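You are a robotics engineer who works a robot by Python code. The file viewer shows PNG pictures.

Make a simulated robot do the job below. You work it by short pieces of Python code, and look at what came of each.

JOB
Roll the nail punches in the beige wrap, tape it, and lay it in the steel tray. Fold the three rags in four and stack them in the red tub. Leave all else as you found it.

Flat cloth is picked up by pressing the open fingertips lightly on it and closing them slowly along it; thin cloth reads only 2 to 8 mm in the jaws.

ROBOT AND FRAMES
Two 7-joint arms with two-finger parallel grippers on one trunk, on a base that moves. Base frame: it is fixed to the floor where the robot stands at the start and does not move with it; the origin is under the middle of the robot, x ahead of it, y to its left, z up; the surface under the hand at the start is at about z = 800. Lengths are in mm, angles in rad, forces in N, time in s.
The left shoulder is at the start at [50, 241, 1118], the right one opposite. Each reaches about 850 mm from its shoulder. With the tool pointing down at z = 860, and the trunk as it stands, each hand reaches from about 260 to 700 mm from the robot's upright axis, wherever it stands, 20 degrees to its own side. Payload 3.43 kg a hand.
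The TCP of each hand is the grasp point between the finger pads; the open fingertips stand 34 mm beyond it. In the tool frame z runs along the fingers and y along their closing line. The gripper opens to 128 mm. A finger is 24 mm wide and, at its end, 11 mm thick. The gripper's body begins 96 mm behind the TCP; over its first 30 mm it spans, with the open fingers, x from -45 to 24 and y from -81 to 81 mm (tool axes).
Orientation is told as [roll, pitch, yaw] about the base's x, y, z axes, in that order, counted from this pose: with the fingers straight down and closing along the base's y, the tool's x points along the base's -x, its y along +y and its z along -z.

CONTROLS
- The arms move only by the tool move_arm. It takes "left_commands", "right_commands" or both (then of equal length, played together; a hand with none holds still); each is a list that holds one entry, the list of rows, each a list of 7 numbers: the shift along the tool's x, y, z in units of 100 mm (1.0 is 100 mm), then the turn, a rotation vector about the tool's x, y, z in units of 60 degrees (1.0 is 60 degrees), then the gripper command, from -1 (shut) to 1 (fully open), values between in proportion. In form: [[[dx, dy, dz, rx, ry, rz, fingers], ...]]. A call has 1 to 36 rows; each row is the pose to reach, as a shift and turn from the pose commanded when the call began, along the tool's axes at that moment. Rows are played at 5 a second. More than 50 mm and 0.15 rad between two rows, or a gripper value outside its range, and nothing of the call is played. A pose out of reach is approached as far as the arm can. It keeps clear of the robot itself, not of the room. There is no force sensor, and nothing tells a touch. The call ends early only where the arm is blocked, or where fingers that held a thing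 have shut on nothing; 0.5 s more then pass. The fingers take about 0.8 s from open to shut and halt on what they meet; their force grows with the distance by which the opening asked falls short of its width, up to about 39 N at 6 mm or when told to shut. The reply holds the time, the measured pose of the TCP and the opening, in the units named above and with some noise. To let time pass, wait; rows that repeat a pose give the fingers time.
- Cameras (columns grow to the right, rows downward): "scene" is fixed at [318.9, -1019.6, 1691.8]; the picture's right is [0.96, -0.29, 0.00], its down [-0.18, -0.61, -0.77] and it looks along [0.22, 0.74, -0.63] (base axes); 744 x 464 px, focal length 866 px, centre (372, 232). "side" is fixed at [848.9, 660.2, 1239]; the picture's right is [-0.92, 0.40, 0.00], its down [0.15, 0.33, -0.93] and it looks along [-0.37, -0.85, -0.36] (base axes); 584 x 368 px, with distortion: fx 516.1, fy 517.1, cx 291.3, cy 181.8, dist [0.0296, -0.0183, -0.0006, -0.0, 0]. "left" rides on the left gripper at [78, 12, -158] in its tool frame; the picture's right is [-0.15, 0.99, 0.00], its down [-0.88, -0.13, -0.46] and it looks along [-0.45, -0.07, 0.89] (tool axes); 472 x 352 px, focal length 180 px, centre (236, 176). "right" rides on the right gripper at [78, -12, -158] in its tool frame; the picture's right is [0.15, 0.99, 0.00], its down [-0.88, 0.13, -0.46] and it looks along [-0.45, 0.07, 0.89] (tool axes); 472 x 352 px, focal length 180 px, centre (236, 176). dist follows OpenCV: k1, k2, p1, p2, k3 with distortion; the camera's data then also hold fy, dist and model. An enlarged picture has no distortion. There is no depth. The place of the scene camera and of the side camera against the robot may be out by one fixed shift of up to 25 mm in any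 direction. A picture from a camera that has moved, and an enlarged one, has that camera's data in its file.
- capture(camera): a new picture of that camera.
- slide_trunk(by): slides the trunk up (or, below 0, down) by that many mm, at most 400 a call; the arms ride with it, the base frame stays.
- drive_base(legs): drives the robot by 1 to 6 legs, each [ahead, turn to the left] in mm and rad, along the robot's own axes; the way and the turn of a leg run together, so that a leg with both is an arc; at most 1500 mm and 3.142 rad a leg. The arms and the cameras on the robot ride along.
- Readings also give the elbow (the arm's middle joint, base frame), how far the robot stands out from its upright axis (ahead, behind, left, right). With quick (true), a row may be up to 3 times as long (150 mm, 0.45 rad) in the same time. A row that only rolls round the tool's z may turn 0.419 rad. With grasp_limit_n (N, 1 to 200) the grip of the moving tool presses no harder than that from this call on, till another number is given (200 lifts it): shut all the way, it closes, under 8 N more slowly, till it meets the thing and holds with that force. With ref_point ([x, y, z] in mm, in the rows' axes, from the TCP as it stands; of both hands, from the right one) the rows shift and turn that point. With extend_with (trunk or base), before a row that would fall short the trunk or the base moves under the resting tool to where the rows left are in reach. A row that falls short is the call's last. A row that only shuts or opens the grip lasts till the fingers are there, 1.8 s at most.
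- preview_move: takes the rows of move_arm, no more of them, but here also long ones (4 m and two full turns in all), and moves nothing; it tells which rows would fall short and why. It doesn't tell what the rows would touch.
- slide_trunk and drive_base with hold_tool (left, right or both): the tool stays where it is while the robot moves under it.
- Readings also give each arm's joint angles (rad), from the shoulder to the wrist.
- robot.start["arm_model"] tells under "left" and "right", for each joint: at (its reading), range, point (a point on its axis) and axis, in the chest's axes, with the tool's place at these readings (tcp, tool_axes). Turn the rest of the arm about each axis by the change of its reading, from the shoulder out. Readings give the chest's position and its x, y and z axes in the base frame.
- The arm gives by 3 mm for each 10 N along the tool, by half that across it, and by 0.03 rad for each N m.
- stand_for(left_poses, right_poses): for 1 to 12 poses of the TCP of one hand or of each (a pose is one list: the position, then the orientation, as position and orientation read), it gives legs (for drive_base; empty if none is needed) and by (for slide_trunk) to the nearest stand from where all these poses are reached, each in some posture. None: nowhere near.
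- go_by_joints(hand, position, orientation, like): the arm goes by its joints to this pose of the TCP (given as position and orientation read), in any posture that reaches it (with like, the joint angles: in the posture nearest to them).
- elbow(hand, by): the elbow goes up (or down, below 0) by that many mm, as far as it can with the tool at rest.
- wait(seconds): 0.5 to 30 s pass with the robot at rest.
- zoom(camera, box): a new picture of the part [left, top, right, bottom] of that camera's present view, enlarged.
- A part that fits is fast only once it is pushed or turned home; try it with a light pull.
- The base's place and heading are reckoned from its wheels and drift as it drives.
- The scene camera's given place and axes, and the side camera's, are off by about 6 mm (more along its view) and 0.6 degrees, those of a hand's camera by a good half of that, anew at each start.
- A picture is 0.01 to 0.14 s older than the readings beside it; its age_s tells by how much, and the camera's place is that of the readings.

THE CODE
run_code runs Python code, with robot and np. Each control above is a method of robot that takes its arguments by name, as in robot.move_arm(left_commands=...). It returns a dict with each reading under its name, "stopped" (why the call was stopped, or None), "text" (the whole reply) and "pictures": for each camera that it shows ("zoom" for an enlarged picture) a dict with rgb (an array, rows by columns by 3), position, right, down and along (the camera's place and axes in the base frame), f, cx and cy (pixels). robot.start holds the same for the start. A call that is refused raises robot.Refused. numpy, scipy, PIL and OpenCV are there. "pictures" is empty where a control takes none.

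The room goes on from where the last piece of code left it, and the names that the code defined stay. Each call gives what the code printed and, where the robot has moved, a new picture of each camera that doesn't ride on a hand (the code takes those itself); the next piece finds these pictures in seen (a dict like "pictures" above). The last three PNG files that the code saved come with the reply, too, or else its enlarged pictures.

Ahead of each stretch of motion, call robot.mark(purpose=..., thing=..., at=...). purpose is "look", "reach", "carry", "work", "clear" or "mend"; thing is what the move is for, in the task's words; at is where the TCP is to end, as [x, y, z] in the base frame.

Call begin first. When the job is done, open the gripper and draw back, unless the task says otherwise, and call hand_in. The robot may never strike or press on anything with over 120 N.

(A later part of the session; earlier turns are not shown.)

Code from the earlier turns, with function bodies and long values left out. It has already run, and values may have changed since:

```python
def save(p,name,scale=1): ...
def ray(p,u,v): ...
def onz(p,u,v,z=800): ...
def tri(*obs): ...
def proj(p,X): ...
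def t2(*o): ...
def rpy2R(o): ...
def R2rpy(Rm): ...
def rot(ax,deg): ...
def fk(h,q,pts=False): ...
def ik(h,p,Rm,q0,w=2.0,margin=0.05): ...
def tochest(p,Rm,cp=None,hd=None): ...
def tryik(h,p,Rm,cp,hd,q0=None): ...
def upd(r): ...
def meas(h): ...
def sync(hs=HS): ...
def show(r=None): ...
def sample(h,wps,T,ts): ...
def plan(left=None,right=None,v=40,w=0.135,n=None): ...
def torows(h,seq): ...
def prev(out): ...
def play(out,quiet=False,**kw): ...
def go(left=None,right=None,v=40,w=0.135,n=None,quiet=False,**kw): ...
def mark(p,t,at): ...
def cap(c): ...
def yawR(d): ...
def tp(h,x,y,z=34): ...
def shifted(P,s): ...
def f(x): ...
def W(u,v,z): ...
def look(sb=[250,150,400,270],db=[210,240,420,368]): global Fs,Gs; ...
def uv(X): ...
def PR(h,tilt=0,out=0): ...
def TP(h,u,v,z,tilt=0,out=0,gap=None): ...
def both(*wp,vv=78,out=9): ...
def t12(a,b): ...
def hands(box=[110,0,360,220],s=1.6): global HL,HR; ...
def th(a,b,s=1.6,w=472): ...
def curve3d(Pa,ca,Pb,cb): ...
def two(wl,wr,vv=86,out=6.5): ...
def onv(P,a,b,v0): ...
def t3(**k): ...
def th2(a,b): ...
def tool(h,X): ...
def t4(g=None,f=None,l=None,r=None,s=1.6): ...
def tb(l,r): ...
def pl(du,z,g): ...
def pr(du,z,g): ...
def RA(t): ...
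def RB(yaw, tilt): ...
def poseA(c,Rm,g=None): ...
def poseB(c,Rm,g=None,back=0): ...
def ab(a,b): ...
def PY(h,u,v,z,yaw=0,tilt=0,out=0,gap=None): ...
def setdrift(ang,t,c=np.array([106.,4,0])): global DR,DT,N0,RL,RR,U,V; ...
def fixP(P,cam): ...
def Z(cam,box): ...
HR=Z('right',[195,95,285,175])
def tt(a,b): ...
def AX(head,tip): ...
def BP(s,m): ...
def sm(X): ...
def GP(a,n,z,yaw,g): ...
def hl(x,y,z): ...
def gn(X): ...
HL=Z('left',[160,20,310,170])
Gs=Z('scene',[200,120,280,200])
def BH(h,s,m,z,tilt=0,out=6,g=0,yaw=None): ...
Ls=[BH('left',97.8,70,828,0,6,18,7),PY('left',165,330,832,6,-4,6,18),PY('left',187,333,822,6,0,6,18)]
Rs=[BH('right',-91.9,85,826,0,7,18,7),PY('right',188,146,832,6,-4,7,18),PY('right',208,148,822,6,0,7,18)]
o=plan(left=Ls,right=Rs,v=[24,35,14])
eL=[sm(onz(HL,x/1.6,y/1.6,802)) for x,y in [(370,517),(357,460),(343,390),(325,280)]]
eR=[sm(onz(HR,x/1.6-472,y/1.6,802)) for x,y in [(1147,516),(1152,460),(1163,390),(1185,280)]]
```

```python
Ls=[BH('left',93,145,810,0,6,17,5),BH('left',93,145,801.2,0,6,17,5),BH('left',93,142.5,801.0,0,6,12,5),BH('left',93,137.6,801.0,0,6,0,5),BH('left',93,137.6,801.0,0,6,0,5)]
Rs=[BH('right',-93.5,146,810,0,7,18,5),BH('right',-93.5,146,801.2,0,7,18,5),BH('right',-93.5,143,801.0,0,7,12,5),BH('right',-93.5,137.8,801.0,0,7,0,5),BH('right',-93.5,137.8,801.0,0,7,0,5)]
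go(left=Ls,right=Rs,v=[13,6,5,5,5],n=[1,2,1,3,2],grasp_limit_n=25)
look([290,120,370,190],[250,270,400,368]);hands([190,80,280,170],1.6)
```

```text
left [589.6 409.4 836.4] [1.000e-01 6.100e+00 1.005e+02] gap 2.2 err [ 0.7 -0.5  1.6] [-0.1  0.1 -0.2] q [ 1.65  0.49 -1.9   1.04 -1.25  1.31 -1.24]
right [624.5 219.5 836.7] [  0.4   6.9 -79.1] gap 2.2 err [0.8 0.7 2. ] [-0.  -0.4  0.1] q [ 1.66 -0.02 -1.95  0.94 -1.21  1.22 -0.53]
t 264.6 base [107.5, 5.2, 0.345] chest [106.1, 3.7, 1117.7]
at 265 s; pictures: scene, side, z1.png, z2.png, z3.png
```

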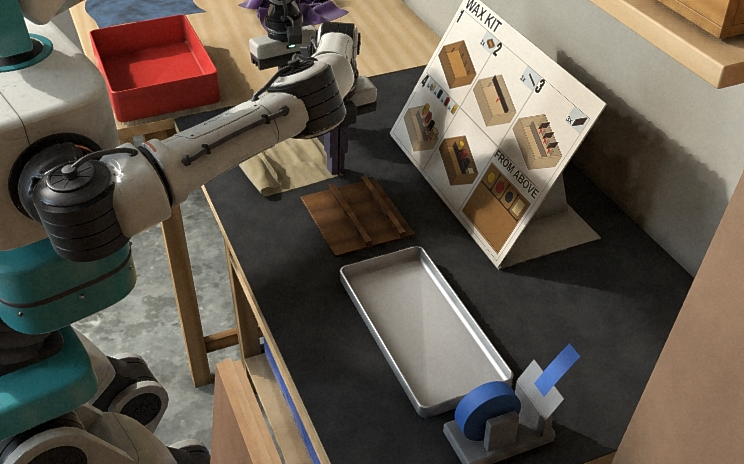

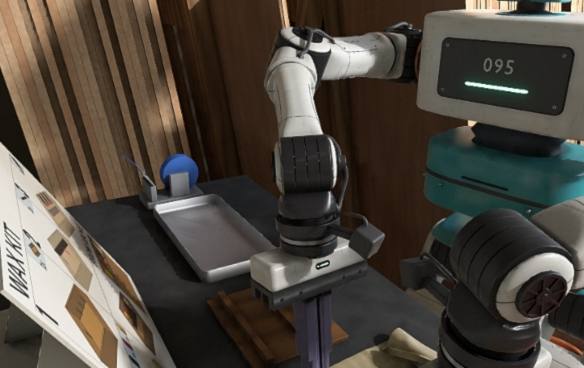

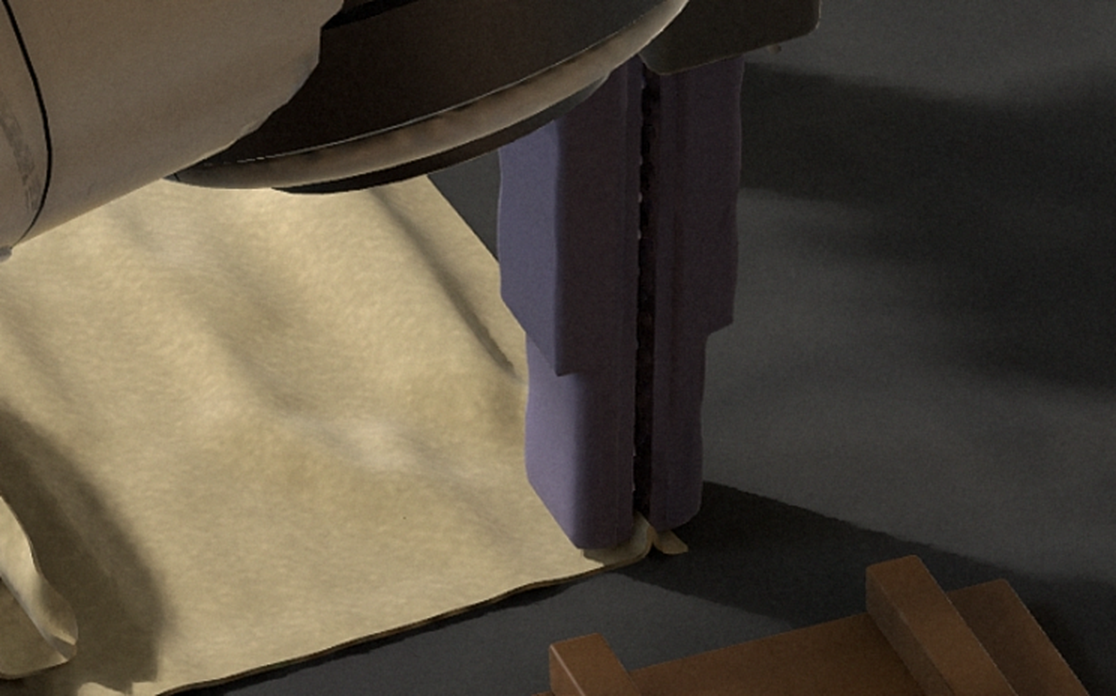

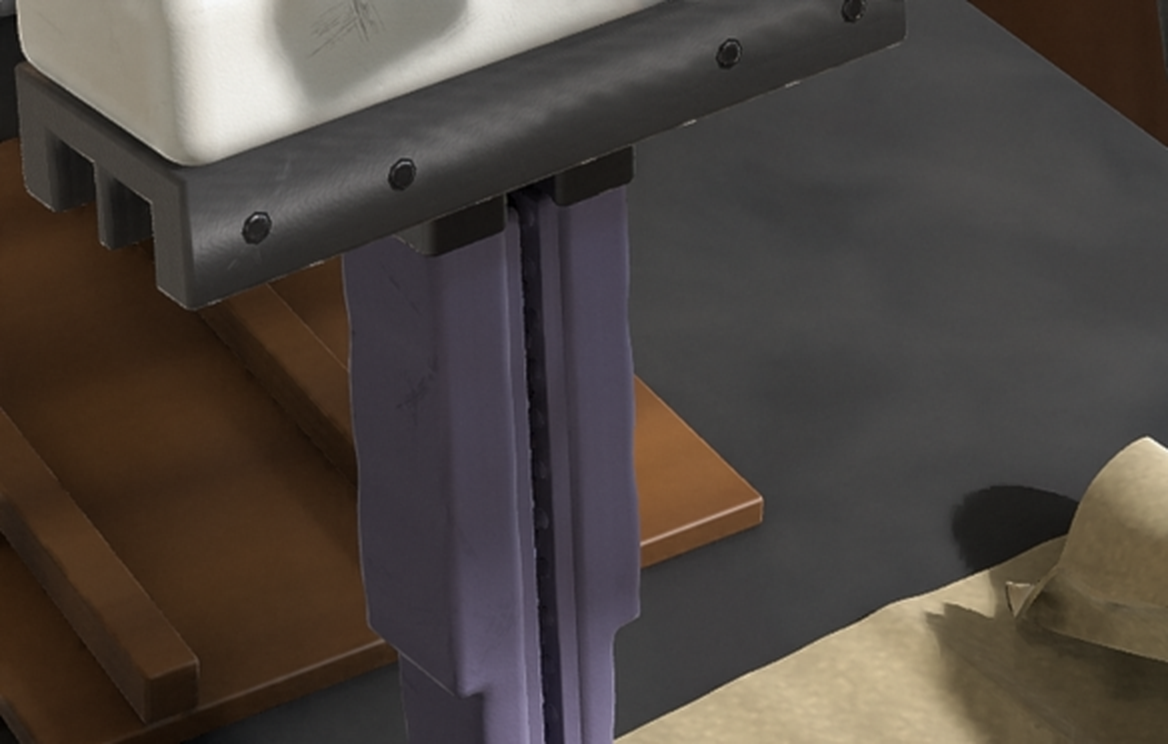

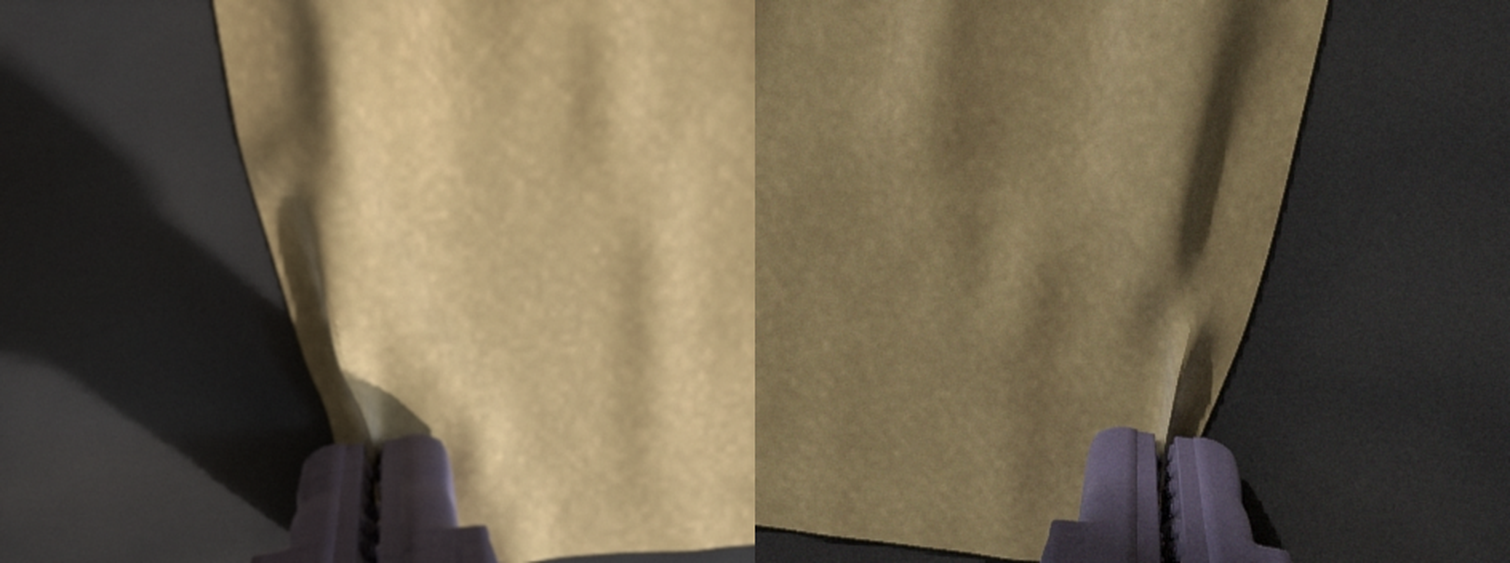

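```python
def inv(th,d,mf=18.5,r1=6.75,r2=9.0):
    t=np.radians(th)
    if th<=90: 
        L=d-r1*t;return mf+r1*np.sin(t)+L*np.cos(t),807.4-r1*np.cos(t)+L*np.sin(t)
    L=d-r1*np.pi/2-12.2-r2*(t-np.pi/2);return mf+r2*np.sin(t)+L*np.cos(t),819.6-r2*np.cos(t)+L*np.sin(t)
pts=[inv(th,d) for th,d in [(8,118.5),(25,117),(45,117),(65,118),(85,120),(102,122)]];print(np.round(pts,1))
Ls=[BH('left',93,m,z+1.5,0,6,0) for m,z in pts];Rs=[BH('right',-93.5,m,z+1.5,0,7,0) for m,z in pts]
mark('work','beige wrap',BH('left',93,-62,803,0,6)[0])
go(left=Ls,right=Rs,v=[12,20,24,24,20,14],grasp_limit_n=25)
look([225,135,315,205],[350,250,500,368]);hands([140,0,330,190],1.6)
```

```text
[[135.9 817.1]
 [124.7 849.5]
 [102.3 881.6]
 [ 71.3 904.6]
 [ 34.8 916.4]
 [  7.1 916.7]]
left [460.2 386.8 952.1] [  0.    6.1 100.1] gap 2.2 err [-0.3  0.1  0.1] [-0.1 -0.  -0.1] q [ 1.97  0.89 -1.88  1.74 -1.24  1.47 -0.93]
right [494.6 195.9 951.6] [  0.    7.1 -79.7] gap 2.2 err [-0.4  0.3 -0.3] [0.1 0.  0.1] q [ 2.01  0.12 -1.88  1.56 -1.11  1.22 -0.1 ]
t 267.5 base [107.5, 5.2, 0.345] chest [106.3, 4.0, 1117.8]
at 268 s; pictures: scene, side, z1.png, z2.png, z3.png
```

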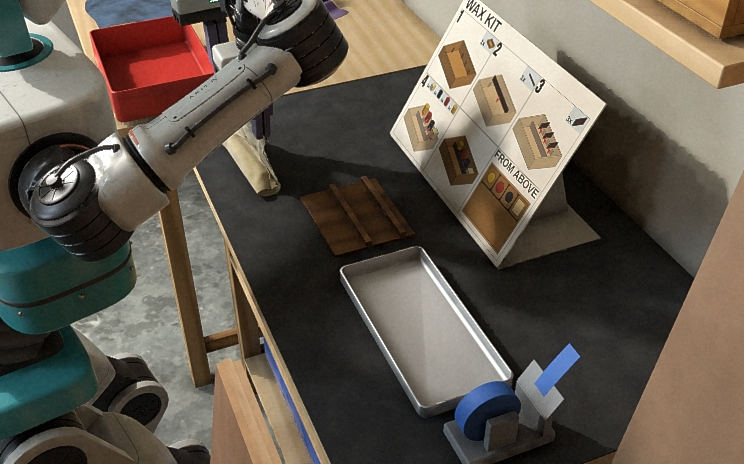

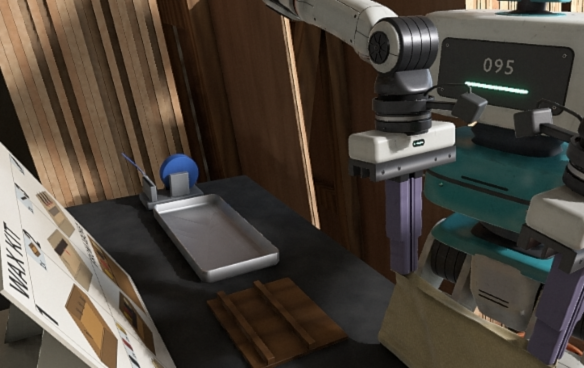

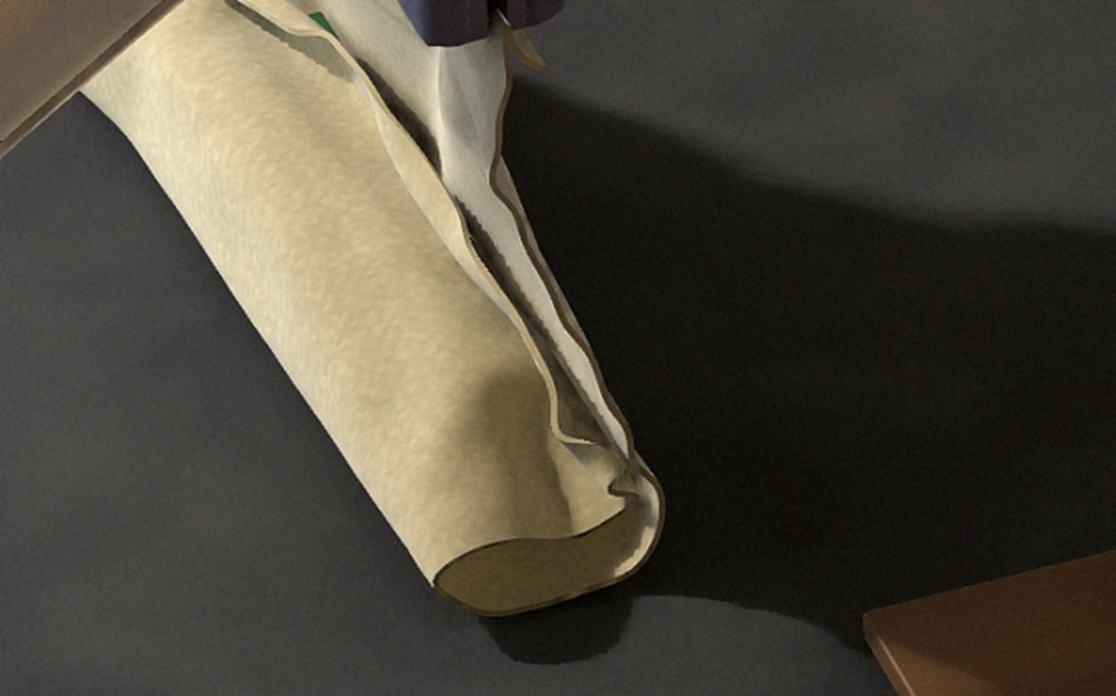

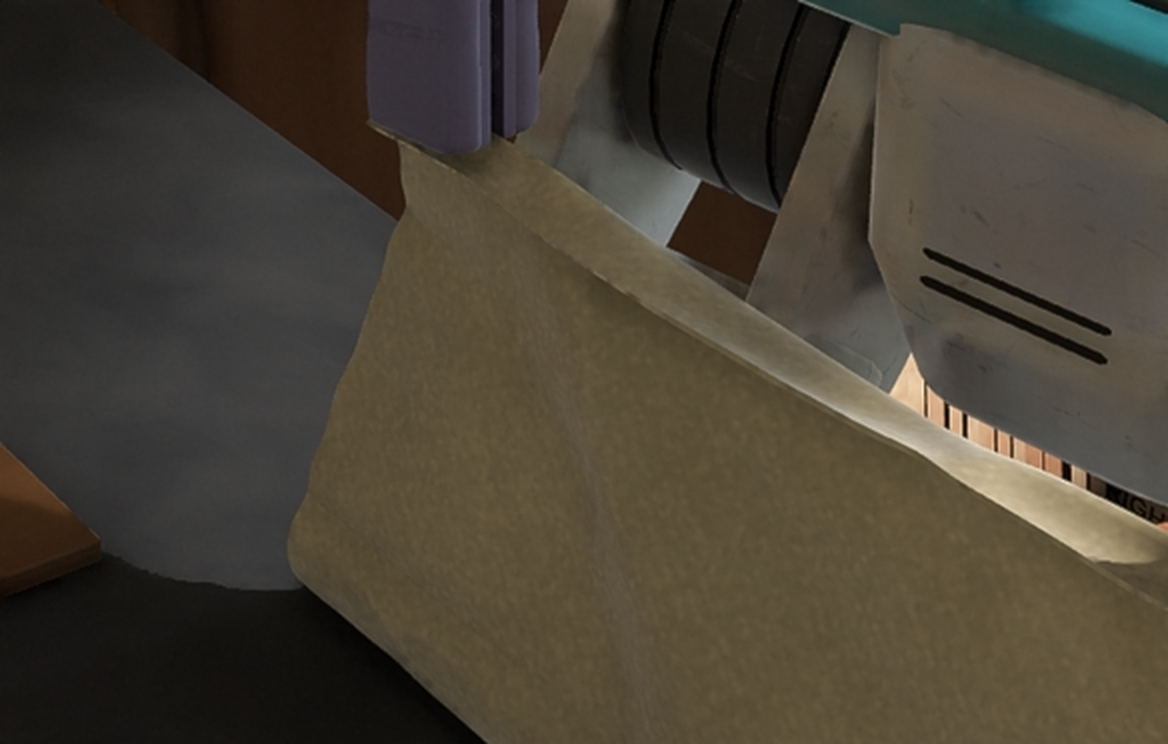

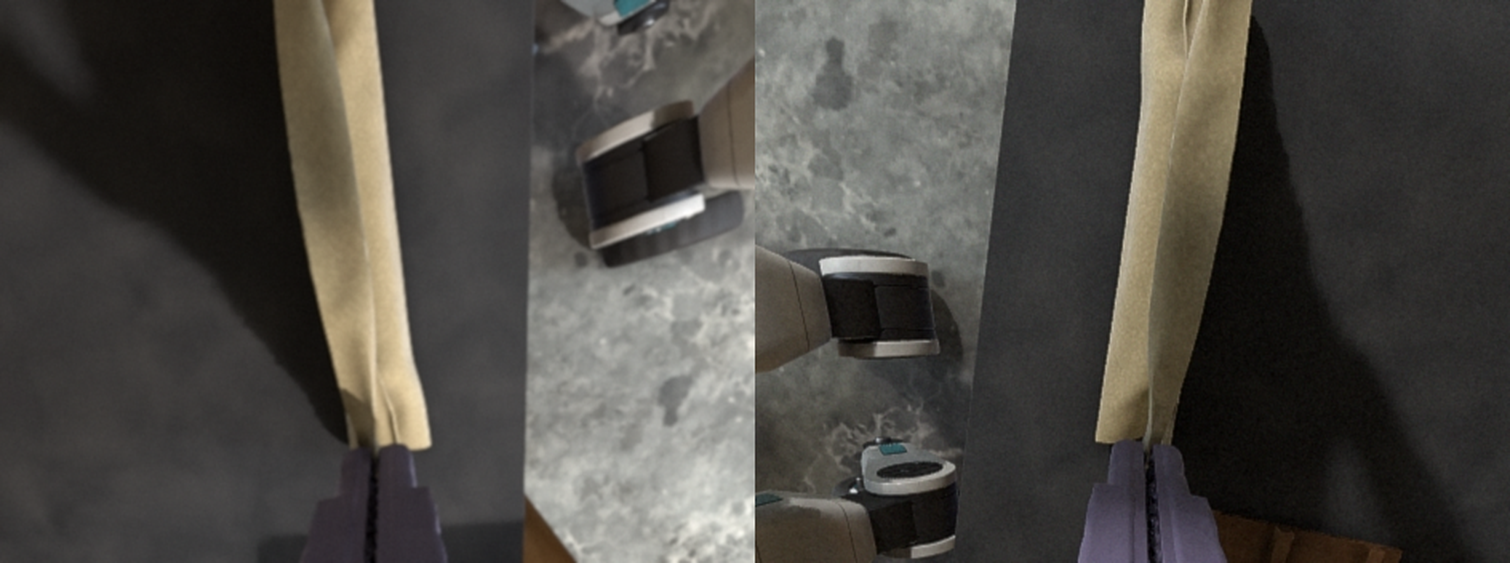

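```python
pts=[inv(th,d) for th,d in [(112,127),(128,129),(146,129.5),(163,129.5),(178,129.5)]];print(np.round(pts,1))
tl=[-2,-5,-8,-10,-10]
Ls=[BH('left',93,m,z+1.5,t,6,0) for (m,z),t in zip(pts,tl)];Rs=[BH('right',-93.5,m,z+1.5,t,7,0) for (m,z),t in zip(pts,tl)]
o=plan(left=Ls,right=Rs,v=[10,16,18,18,14]);prev(o);play(o)
look([205,135,305,215],[380,270,530,368]);hands([160,0,350,190],1.6)
```

```text
[[-10.9 916.4]
 [-36.1 904.1]
 [-57.6 881.8]
 [-69.9 856. ]
 [-74.  831.8]]
10 rows: every row is in reach
left [374.3 371.3 866.7] [-9.9  5.9 99. ] gap 2.2 err [-0.7  0.1  0.1] [-0.   0.1 -0.2] q [ 1.88  1.23 -2.    2.26 -1.64  1.21 -0.72]
right [409.7 180.7 865.4] [ 10.    6.8 -78.6] gap 2.2 err [ 0.2  0.6 -1.2] [-0.1  0.1 -0.1] q [ 2.06 -0.04 -2.04  1.93 -1.47  0.94  0.48]
t 270.0 base [107.5, 5.2, 0.345] chest [106.4, 4.0, 1119.2]
at 270 s; pictures: scene, side, z1.png, z2.png, z3.png
```

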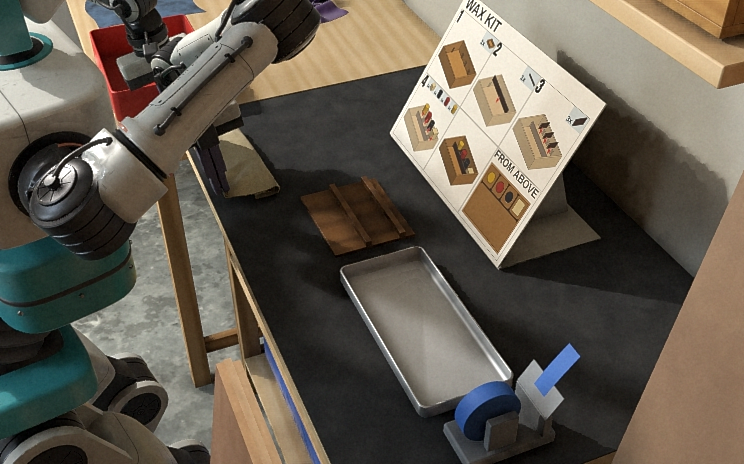

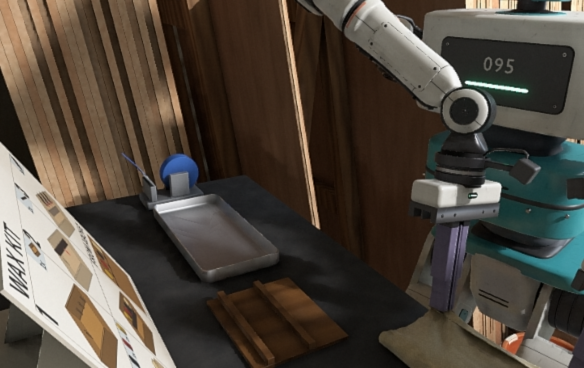

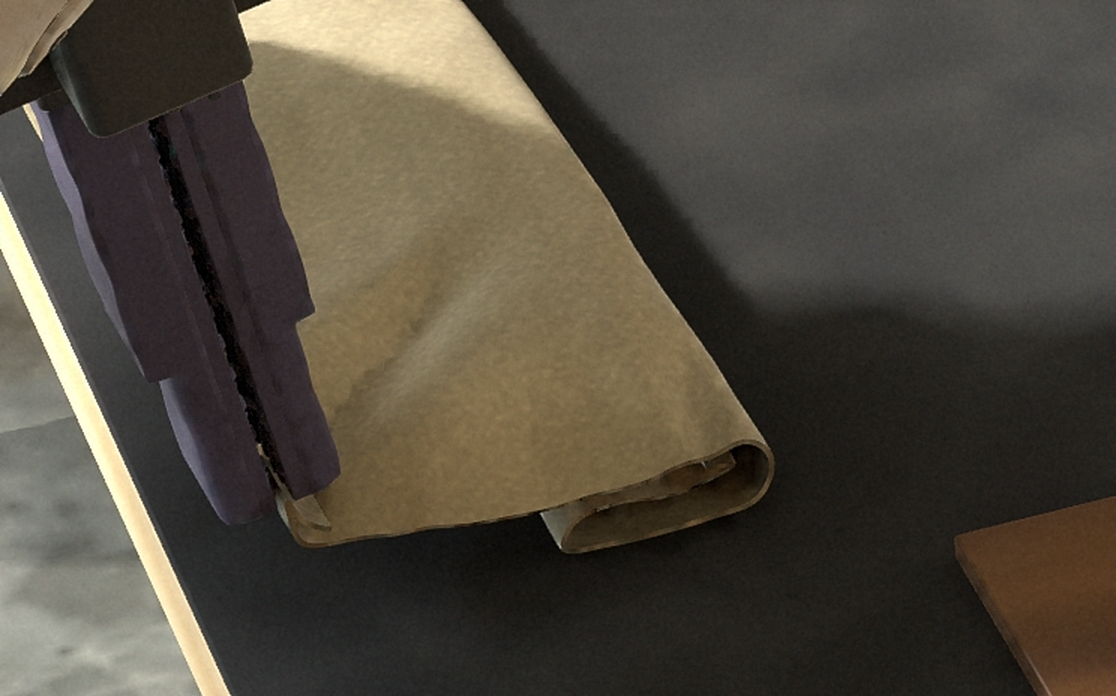

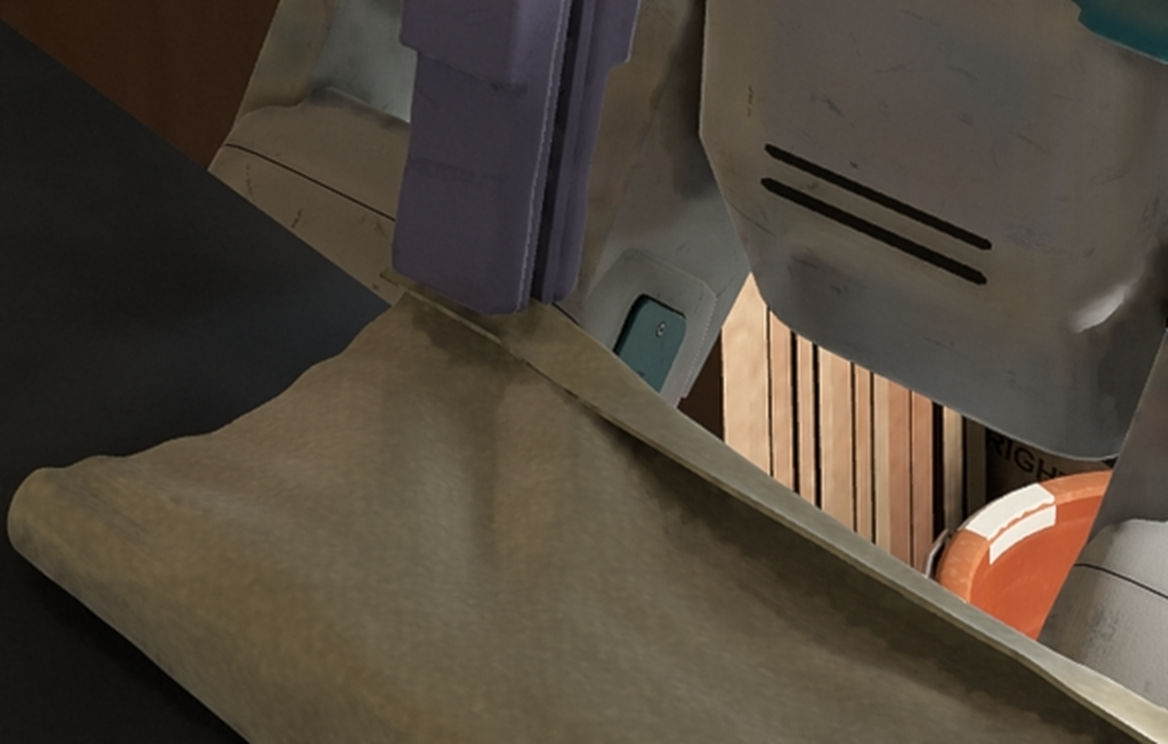

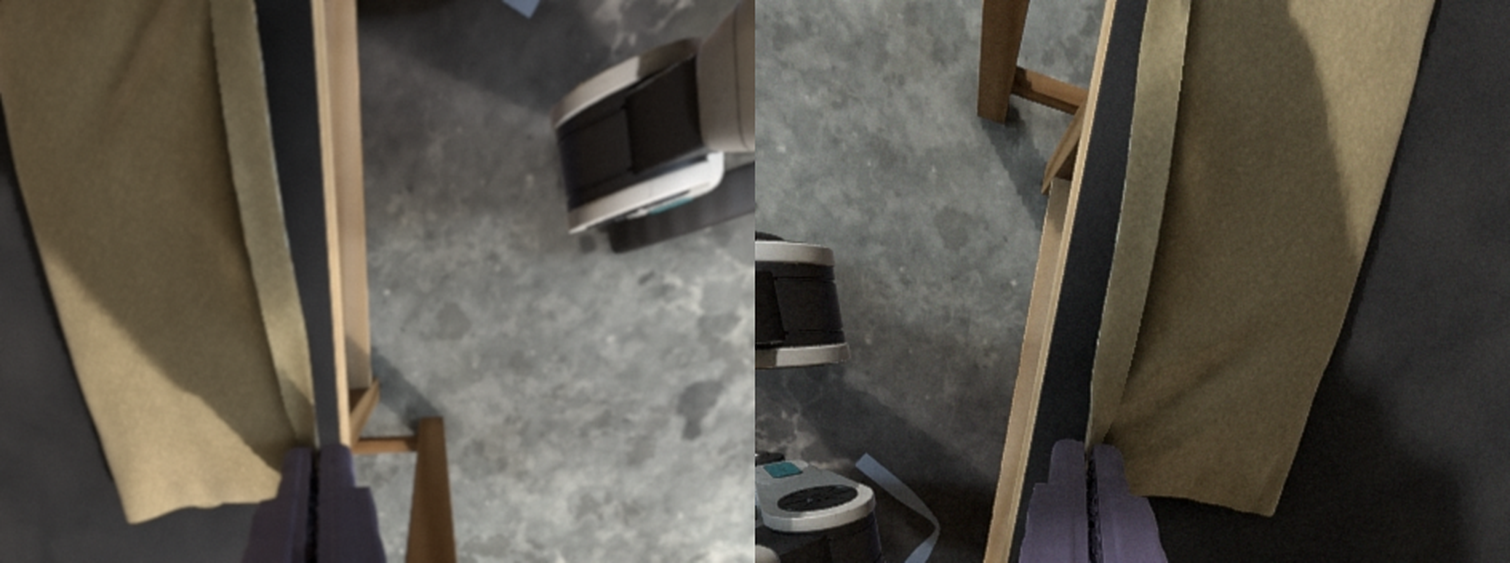

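```python
for p_ in [(128,521),(105,455),(75,370),(40,250),(8,130)]: print('L',sm(onz(HL,p_[0]/1.6,p_[1]/1.6,818)))
for p_ in [(1273,515),(1300,430),(1330,350),(1370,230),(1410,90)]: print('R',sm(onz(HR,p_[0]/1.6-472,p_[1]/1.6,818)))
for p_ in [(772,465),(700,345),(600,190),(520,75)]: print('S',sm(onz(Gs,p_[0]/1.5,p_[1]/1.5,820)))
for p_ in [(772,465),(745,440),(558,535),(570,552),(740,510),(305,545),(330,527)]: print('end',onv(Gs,p_[0]/1.5,p_[1]/1.5,122))
```

```text
L [111.6  23.1 818. ]
L [ 79.5  24.7 818. ]
L [ 42.1  26.7 818. ]
L [ -3.8  26.1 818. ]
L [-43.1  24.3 818. ]
R [-107.4   25.1  818. ]
R [-67.3  26.  818. ]
R [-33.1  29.  818. ]
R [ 12.2  30.9 818. ]
R [ 57.3  30.  818. ]
S [-122.4   19.   820. ]
S [-77.8  21.2 820. ]
S [-16.7  22.7 820. ]
S [ 31.3  22.8 820. ]
end [ 77.6 122.  809.8]
end [ 72.5 122.  817.4]
end [ 32.8 122.  804.9]
end [ 34.9 122.  800.1]
end [ 70.2 122.  800.6]
end [-17.5 122.  816.6]
end [-12.2 122.  819.5]
at 270 s; pictures: none, as the robot has not moved
```

```python
Ls=[BH('left',93,-87,829,-8,6,0)];Rs=[BH('right',-93.5,-87,829,-8,7,0)]
go(left=Ls,right=Rs,v=4.5)
look([205,135,305,215],[380,270,530,368]);hands([140,0,330,190],1.6)
```

```text
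left [363.3 369.2 862.5] [-7.9  6.  99.2] gap 2.2 err [-0.   0.1  0. ] [-0.1  0.1 -0.2] q [ 1.88  1.24 -2.    2.28 -1.62  1.23 -0.72]
right [398.  178.8 861.8] [  8.2   6.8 -78.7] gap 2.2 err [ 0.2  0.8 -0.6] [-0.1 -0.2  0. ] q [ 2.04 -0.04 -2.03  1.94 -1.45  0.94  0.48]
t 271.1 base [107.5, 5.2, 0.345] chest [106.4, 4.0, 1119.2]
at 271 s; pictures: scene, side, z1.png, z2.png, z3.png
```

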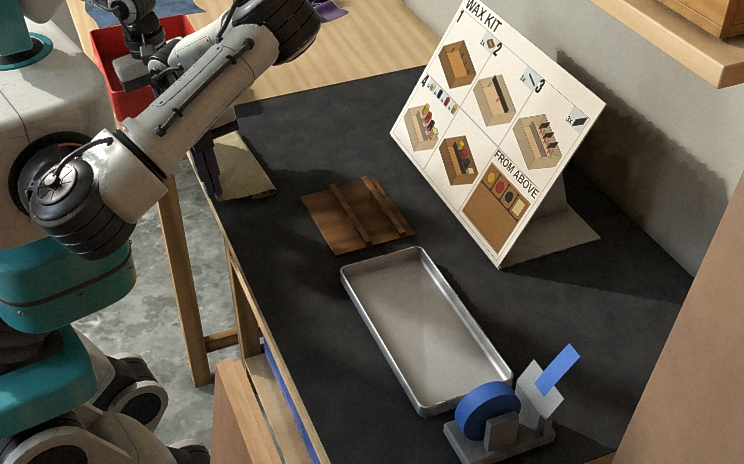

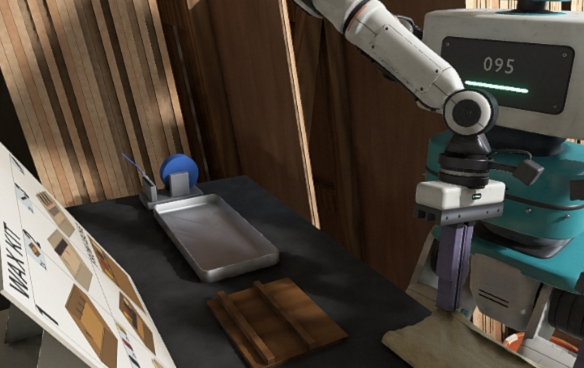

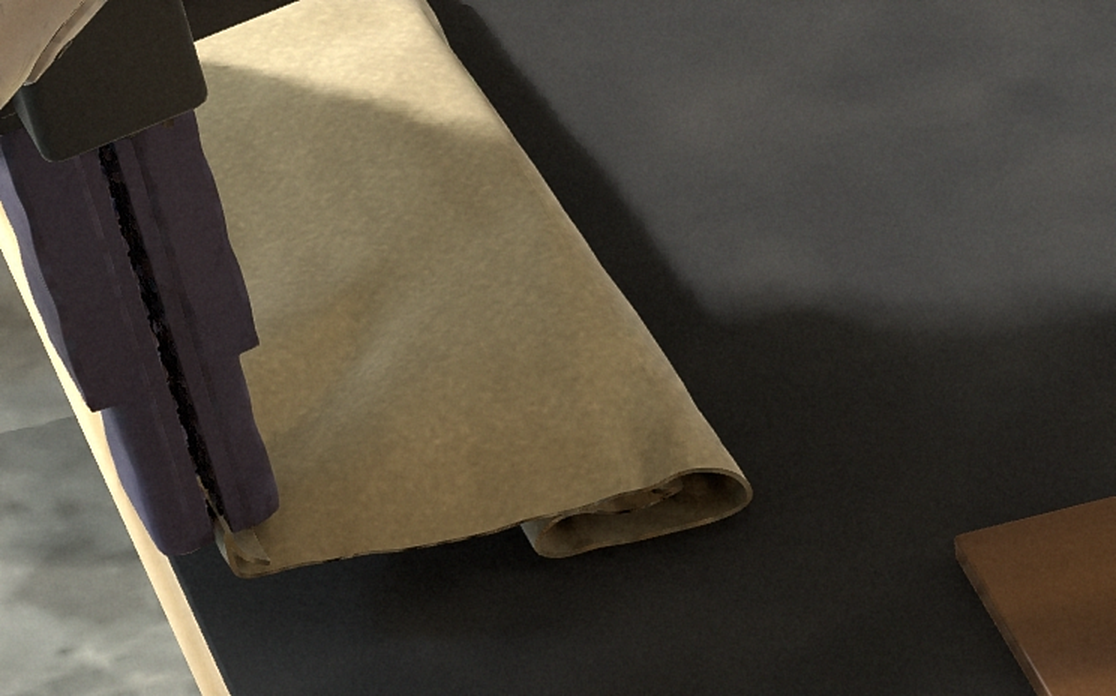

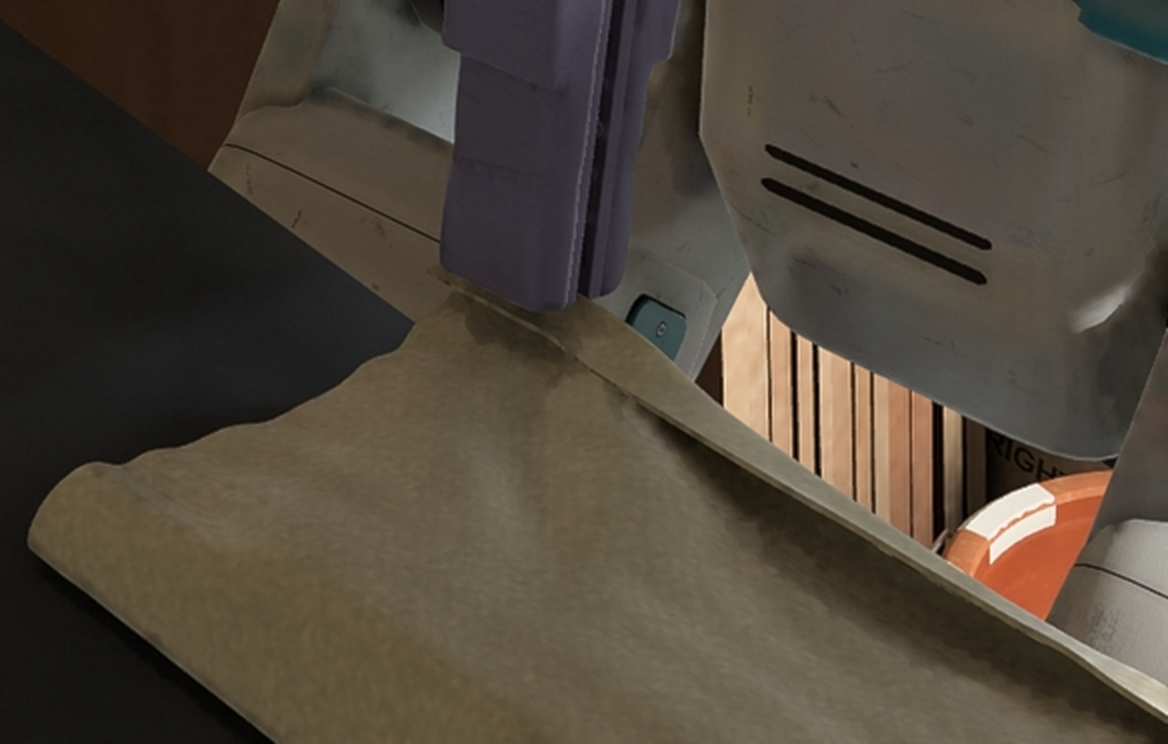

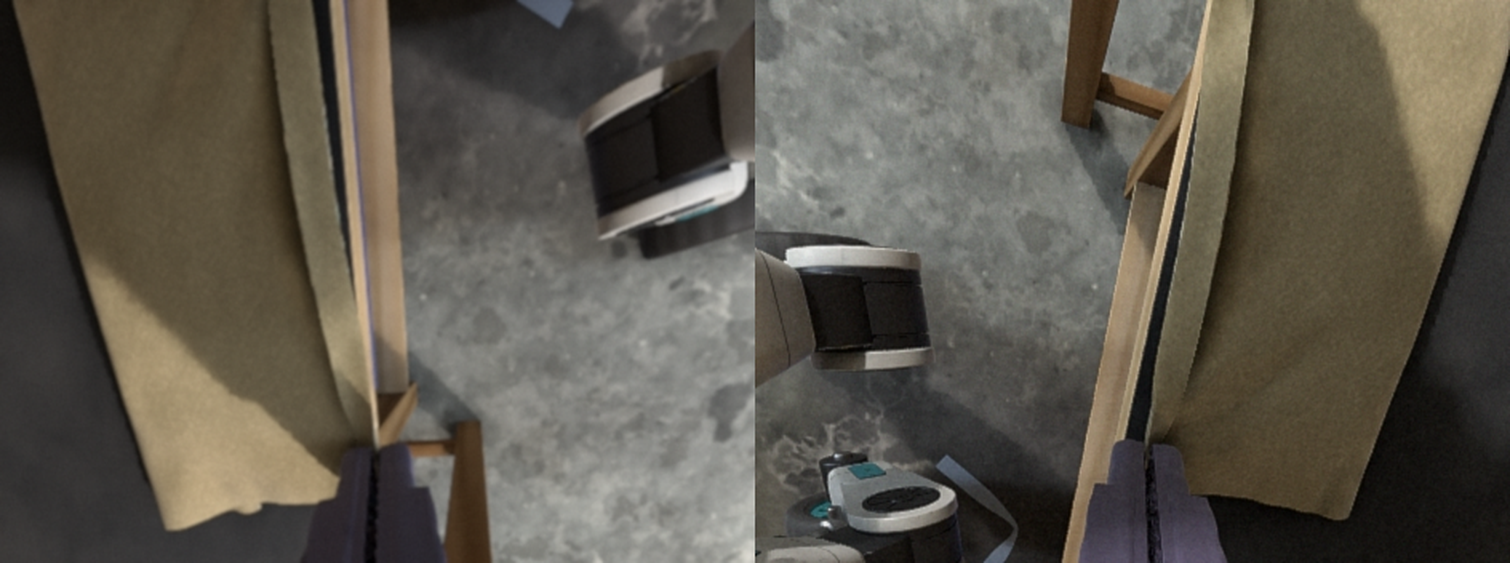

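```python
Ls=[BH('left',93,-76,815,-7,6,0),BH('left',93,-64,804,-4,6,0),BH('left',93,-66,802.8,-2,6,13),BH('left',93,-84,802.8,0,6,14),BH('left',93,-92,812,0,6,20)]
Rs=[BH('right',-93.5,-76,815,-7,7,0),BH('right',-93.5,-64,804,-4,7,0),BH('right',-93.5,-66,802.8,-2,7,13),BH('right',-93.5,-86,802.8,0,7,14),BH('right',-93.5,-94,812,0,7,20)]
go(left=Ls,right=Rs,v=[12,9,5,8,12],n=[1,1,3,1,1],grasp_limit_n=200,quiet=True)
Ls=[BH('left',90,-80,850,0,5,40),BH('left',60,-30,870,0,3,56),BH('left',10,8,848,0,0,58)]
Rs=[BH('right',-120,-80,850,0,7,20),PY('right',40,20,880,4,0,8,18),PY('right',110,5,885,4,0,8,18)]
mark('reach','beige wrap',BH('left',10,8,803.5,0,0)[0])
go(left=Ls,right=Rs,v=[30,40,25])
look([205,120,305,215],[380,270,530,368]);HL=Z('left',[140,0,330,190]);save(HL,'z3.png',2)
```

```text
left [477.  301.6 881.8] [  0.4   0.  100. ] gap 56.5 err [ 0.2 -0.1 -0.2] [-0.1  0.4 -0.3] q [ 1.86  0.62 -1.95  1.8  -1.38  1.33 -0.63]
right [558.1  69.  918.7] [ -0.2   7.9 -80.3] gap 16.9 err [ 0.1 -0.3  0. ] [-0.1  0.2 -0. ] q [ 2.02  0.52 -2.02  1.8  -1.19  1.15 -0.27]
t 275.9 base [107.5, 5.1, 0.345] chest [106.2, 4.0, 1118.2]
at 276 s; pictures: scene, side, z1.png, z2.png, z3.png
```

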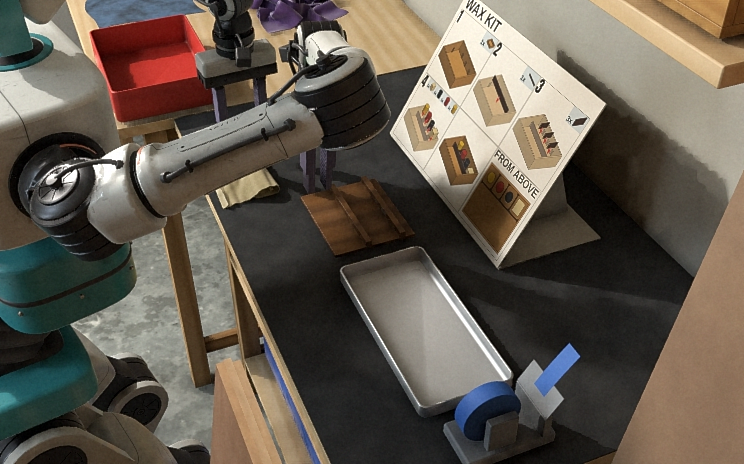

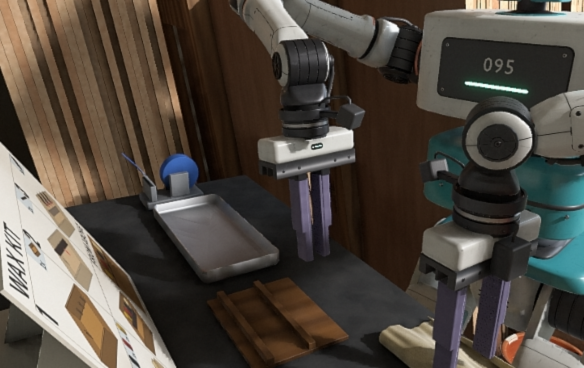

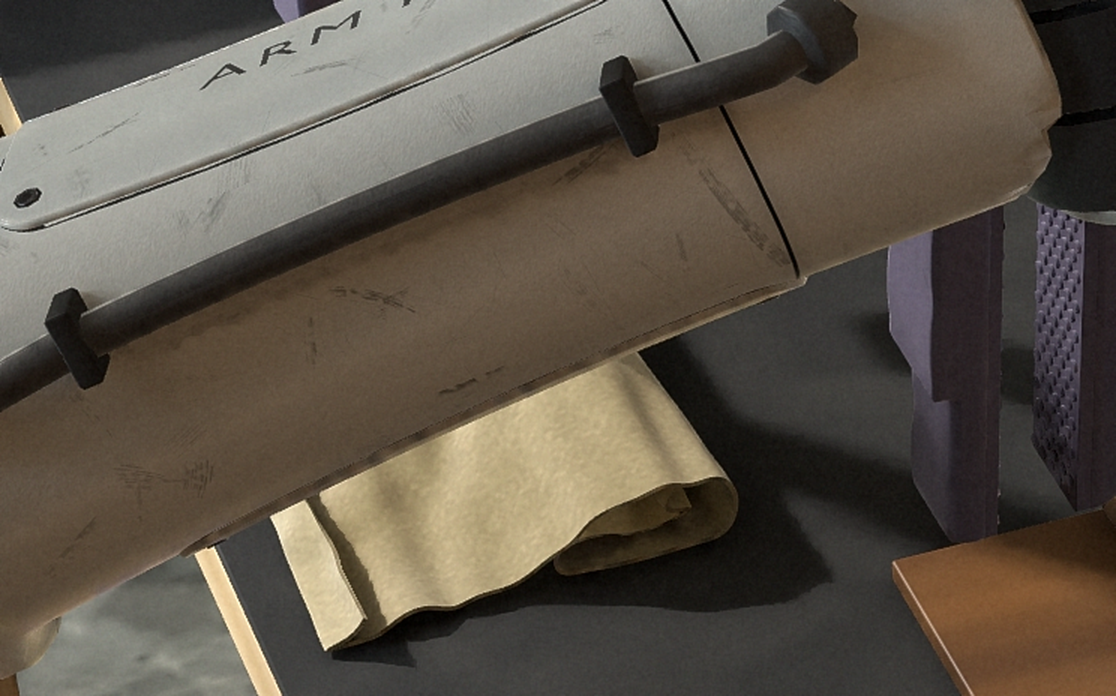

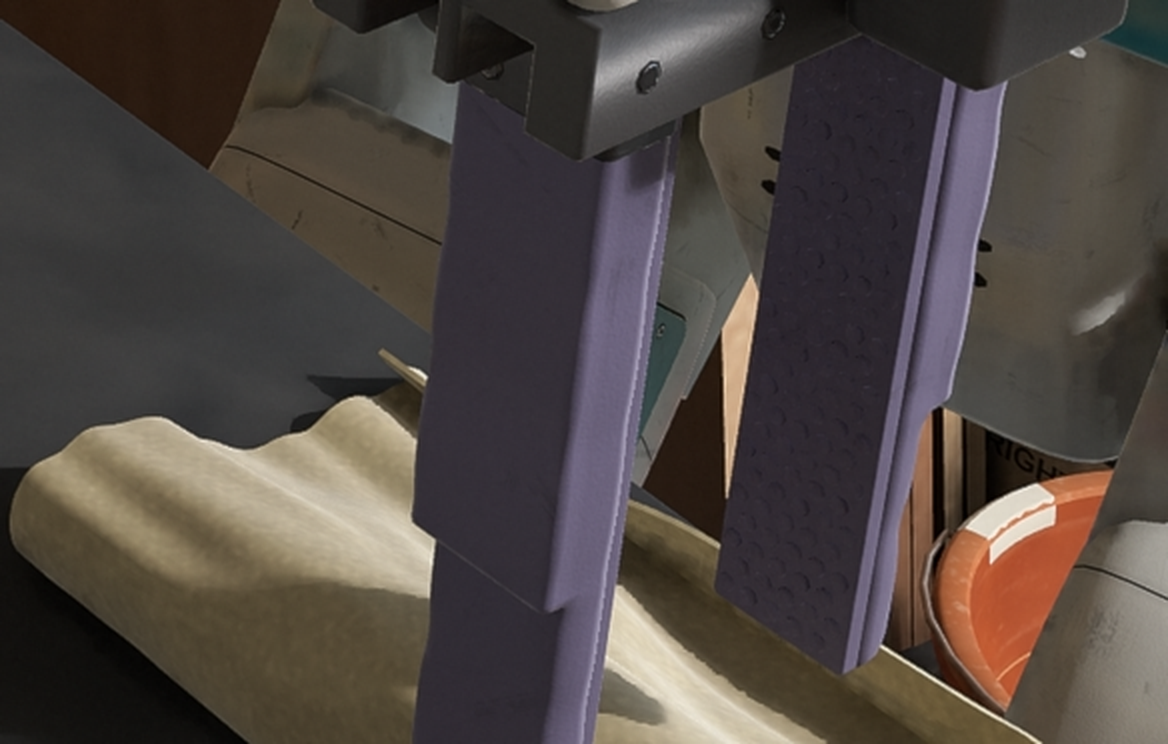

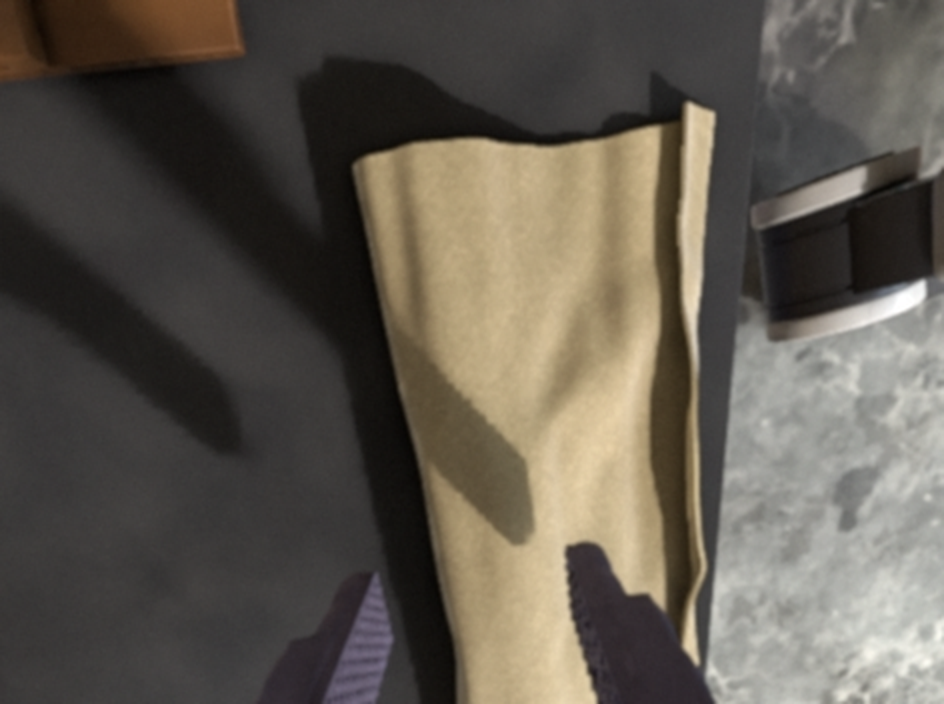

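```python
for p_ in [(355,165),(400,380),(443,590),(456,700)]: print('far',sm(onz(HL,p_[0]/2,p_[1]/2,818)))
for p_ in [(714,112),(698,370),(705,570)]: print('edge',sm(onz(HL,p_[0]/2,p_[1]/2,806)))
mark('reach','beige wrap',BH('left',10,8,803.5,0,0)[0])
go(left=[BH('left',10,7,822,0,0,58),BH('left',10,7,803.8,0,0,56),BH('left',10,8,803.6,0,0,42),BH('left',10,9,803.6,0,0,0)],v=[16,9,5,5],n=[1,2,2,2],grasp_limit_n=200)
look([205,120,305,215],[380,270,530,368]);HL=Z('left',[140,0,330,190]);save(HL,'z3.png',2)
```

```text
far [-106.9   22.5  818. ]
far [-51.7  21.2 818. ]
far [ 19.   20.1 818. ]
far [ 64.9  22.9 818. ]
edge [-106.1  -78.1  806. ]
edge [-39.3 -73.8 806. ]
edge [ 30.5 -76.4 806. ]
left [477.4 301.3 837.8] [ 2.000e-01 -1.000e-01  1.001e+02] gap 28.4 err [-0.4 -0.5  0.2] [ 0.1  0.2 -0.1] q [ 1.78  0.61 -1.98  1.79 -1.46  1.26 -0.61]
right [557.8  69.1 918.6] [ -0.1   7.9 -80.3] gap 16.9 err [-0.2 -0.2 -0.1] [-0.1  0.1 -0. ] q [ 2.02  0.52 -2.03  1.8  -1.19  1.15 -0.26]
t 278.9 base [107.5, 5.2, 0.345] chest [106.3, 4.0, 1118.2]
at 279 s; pictures: scene, side, z1.png, z2.png, z3.png
```

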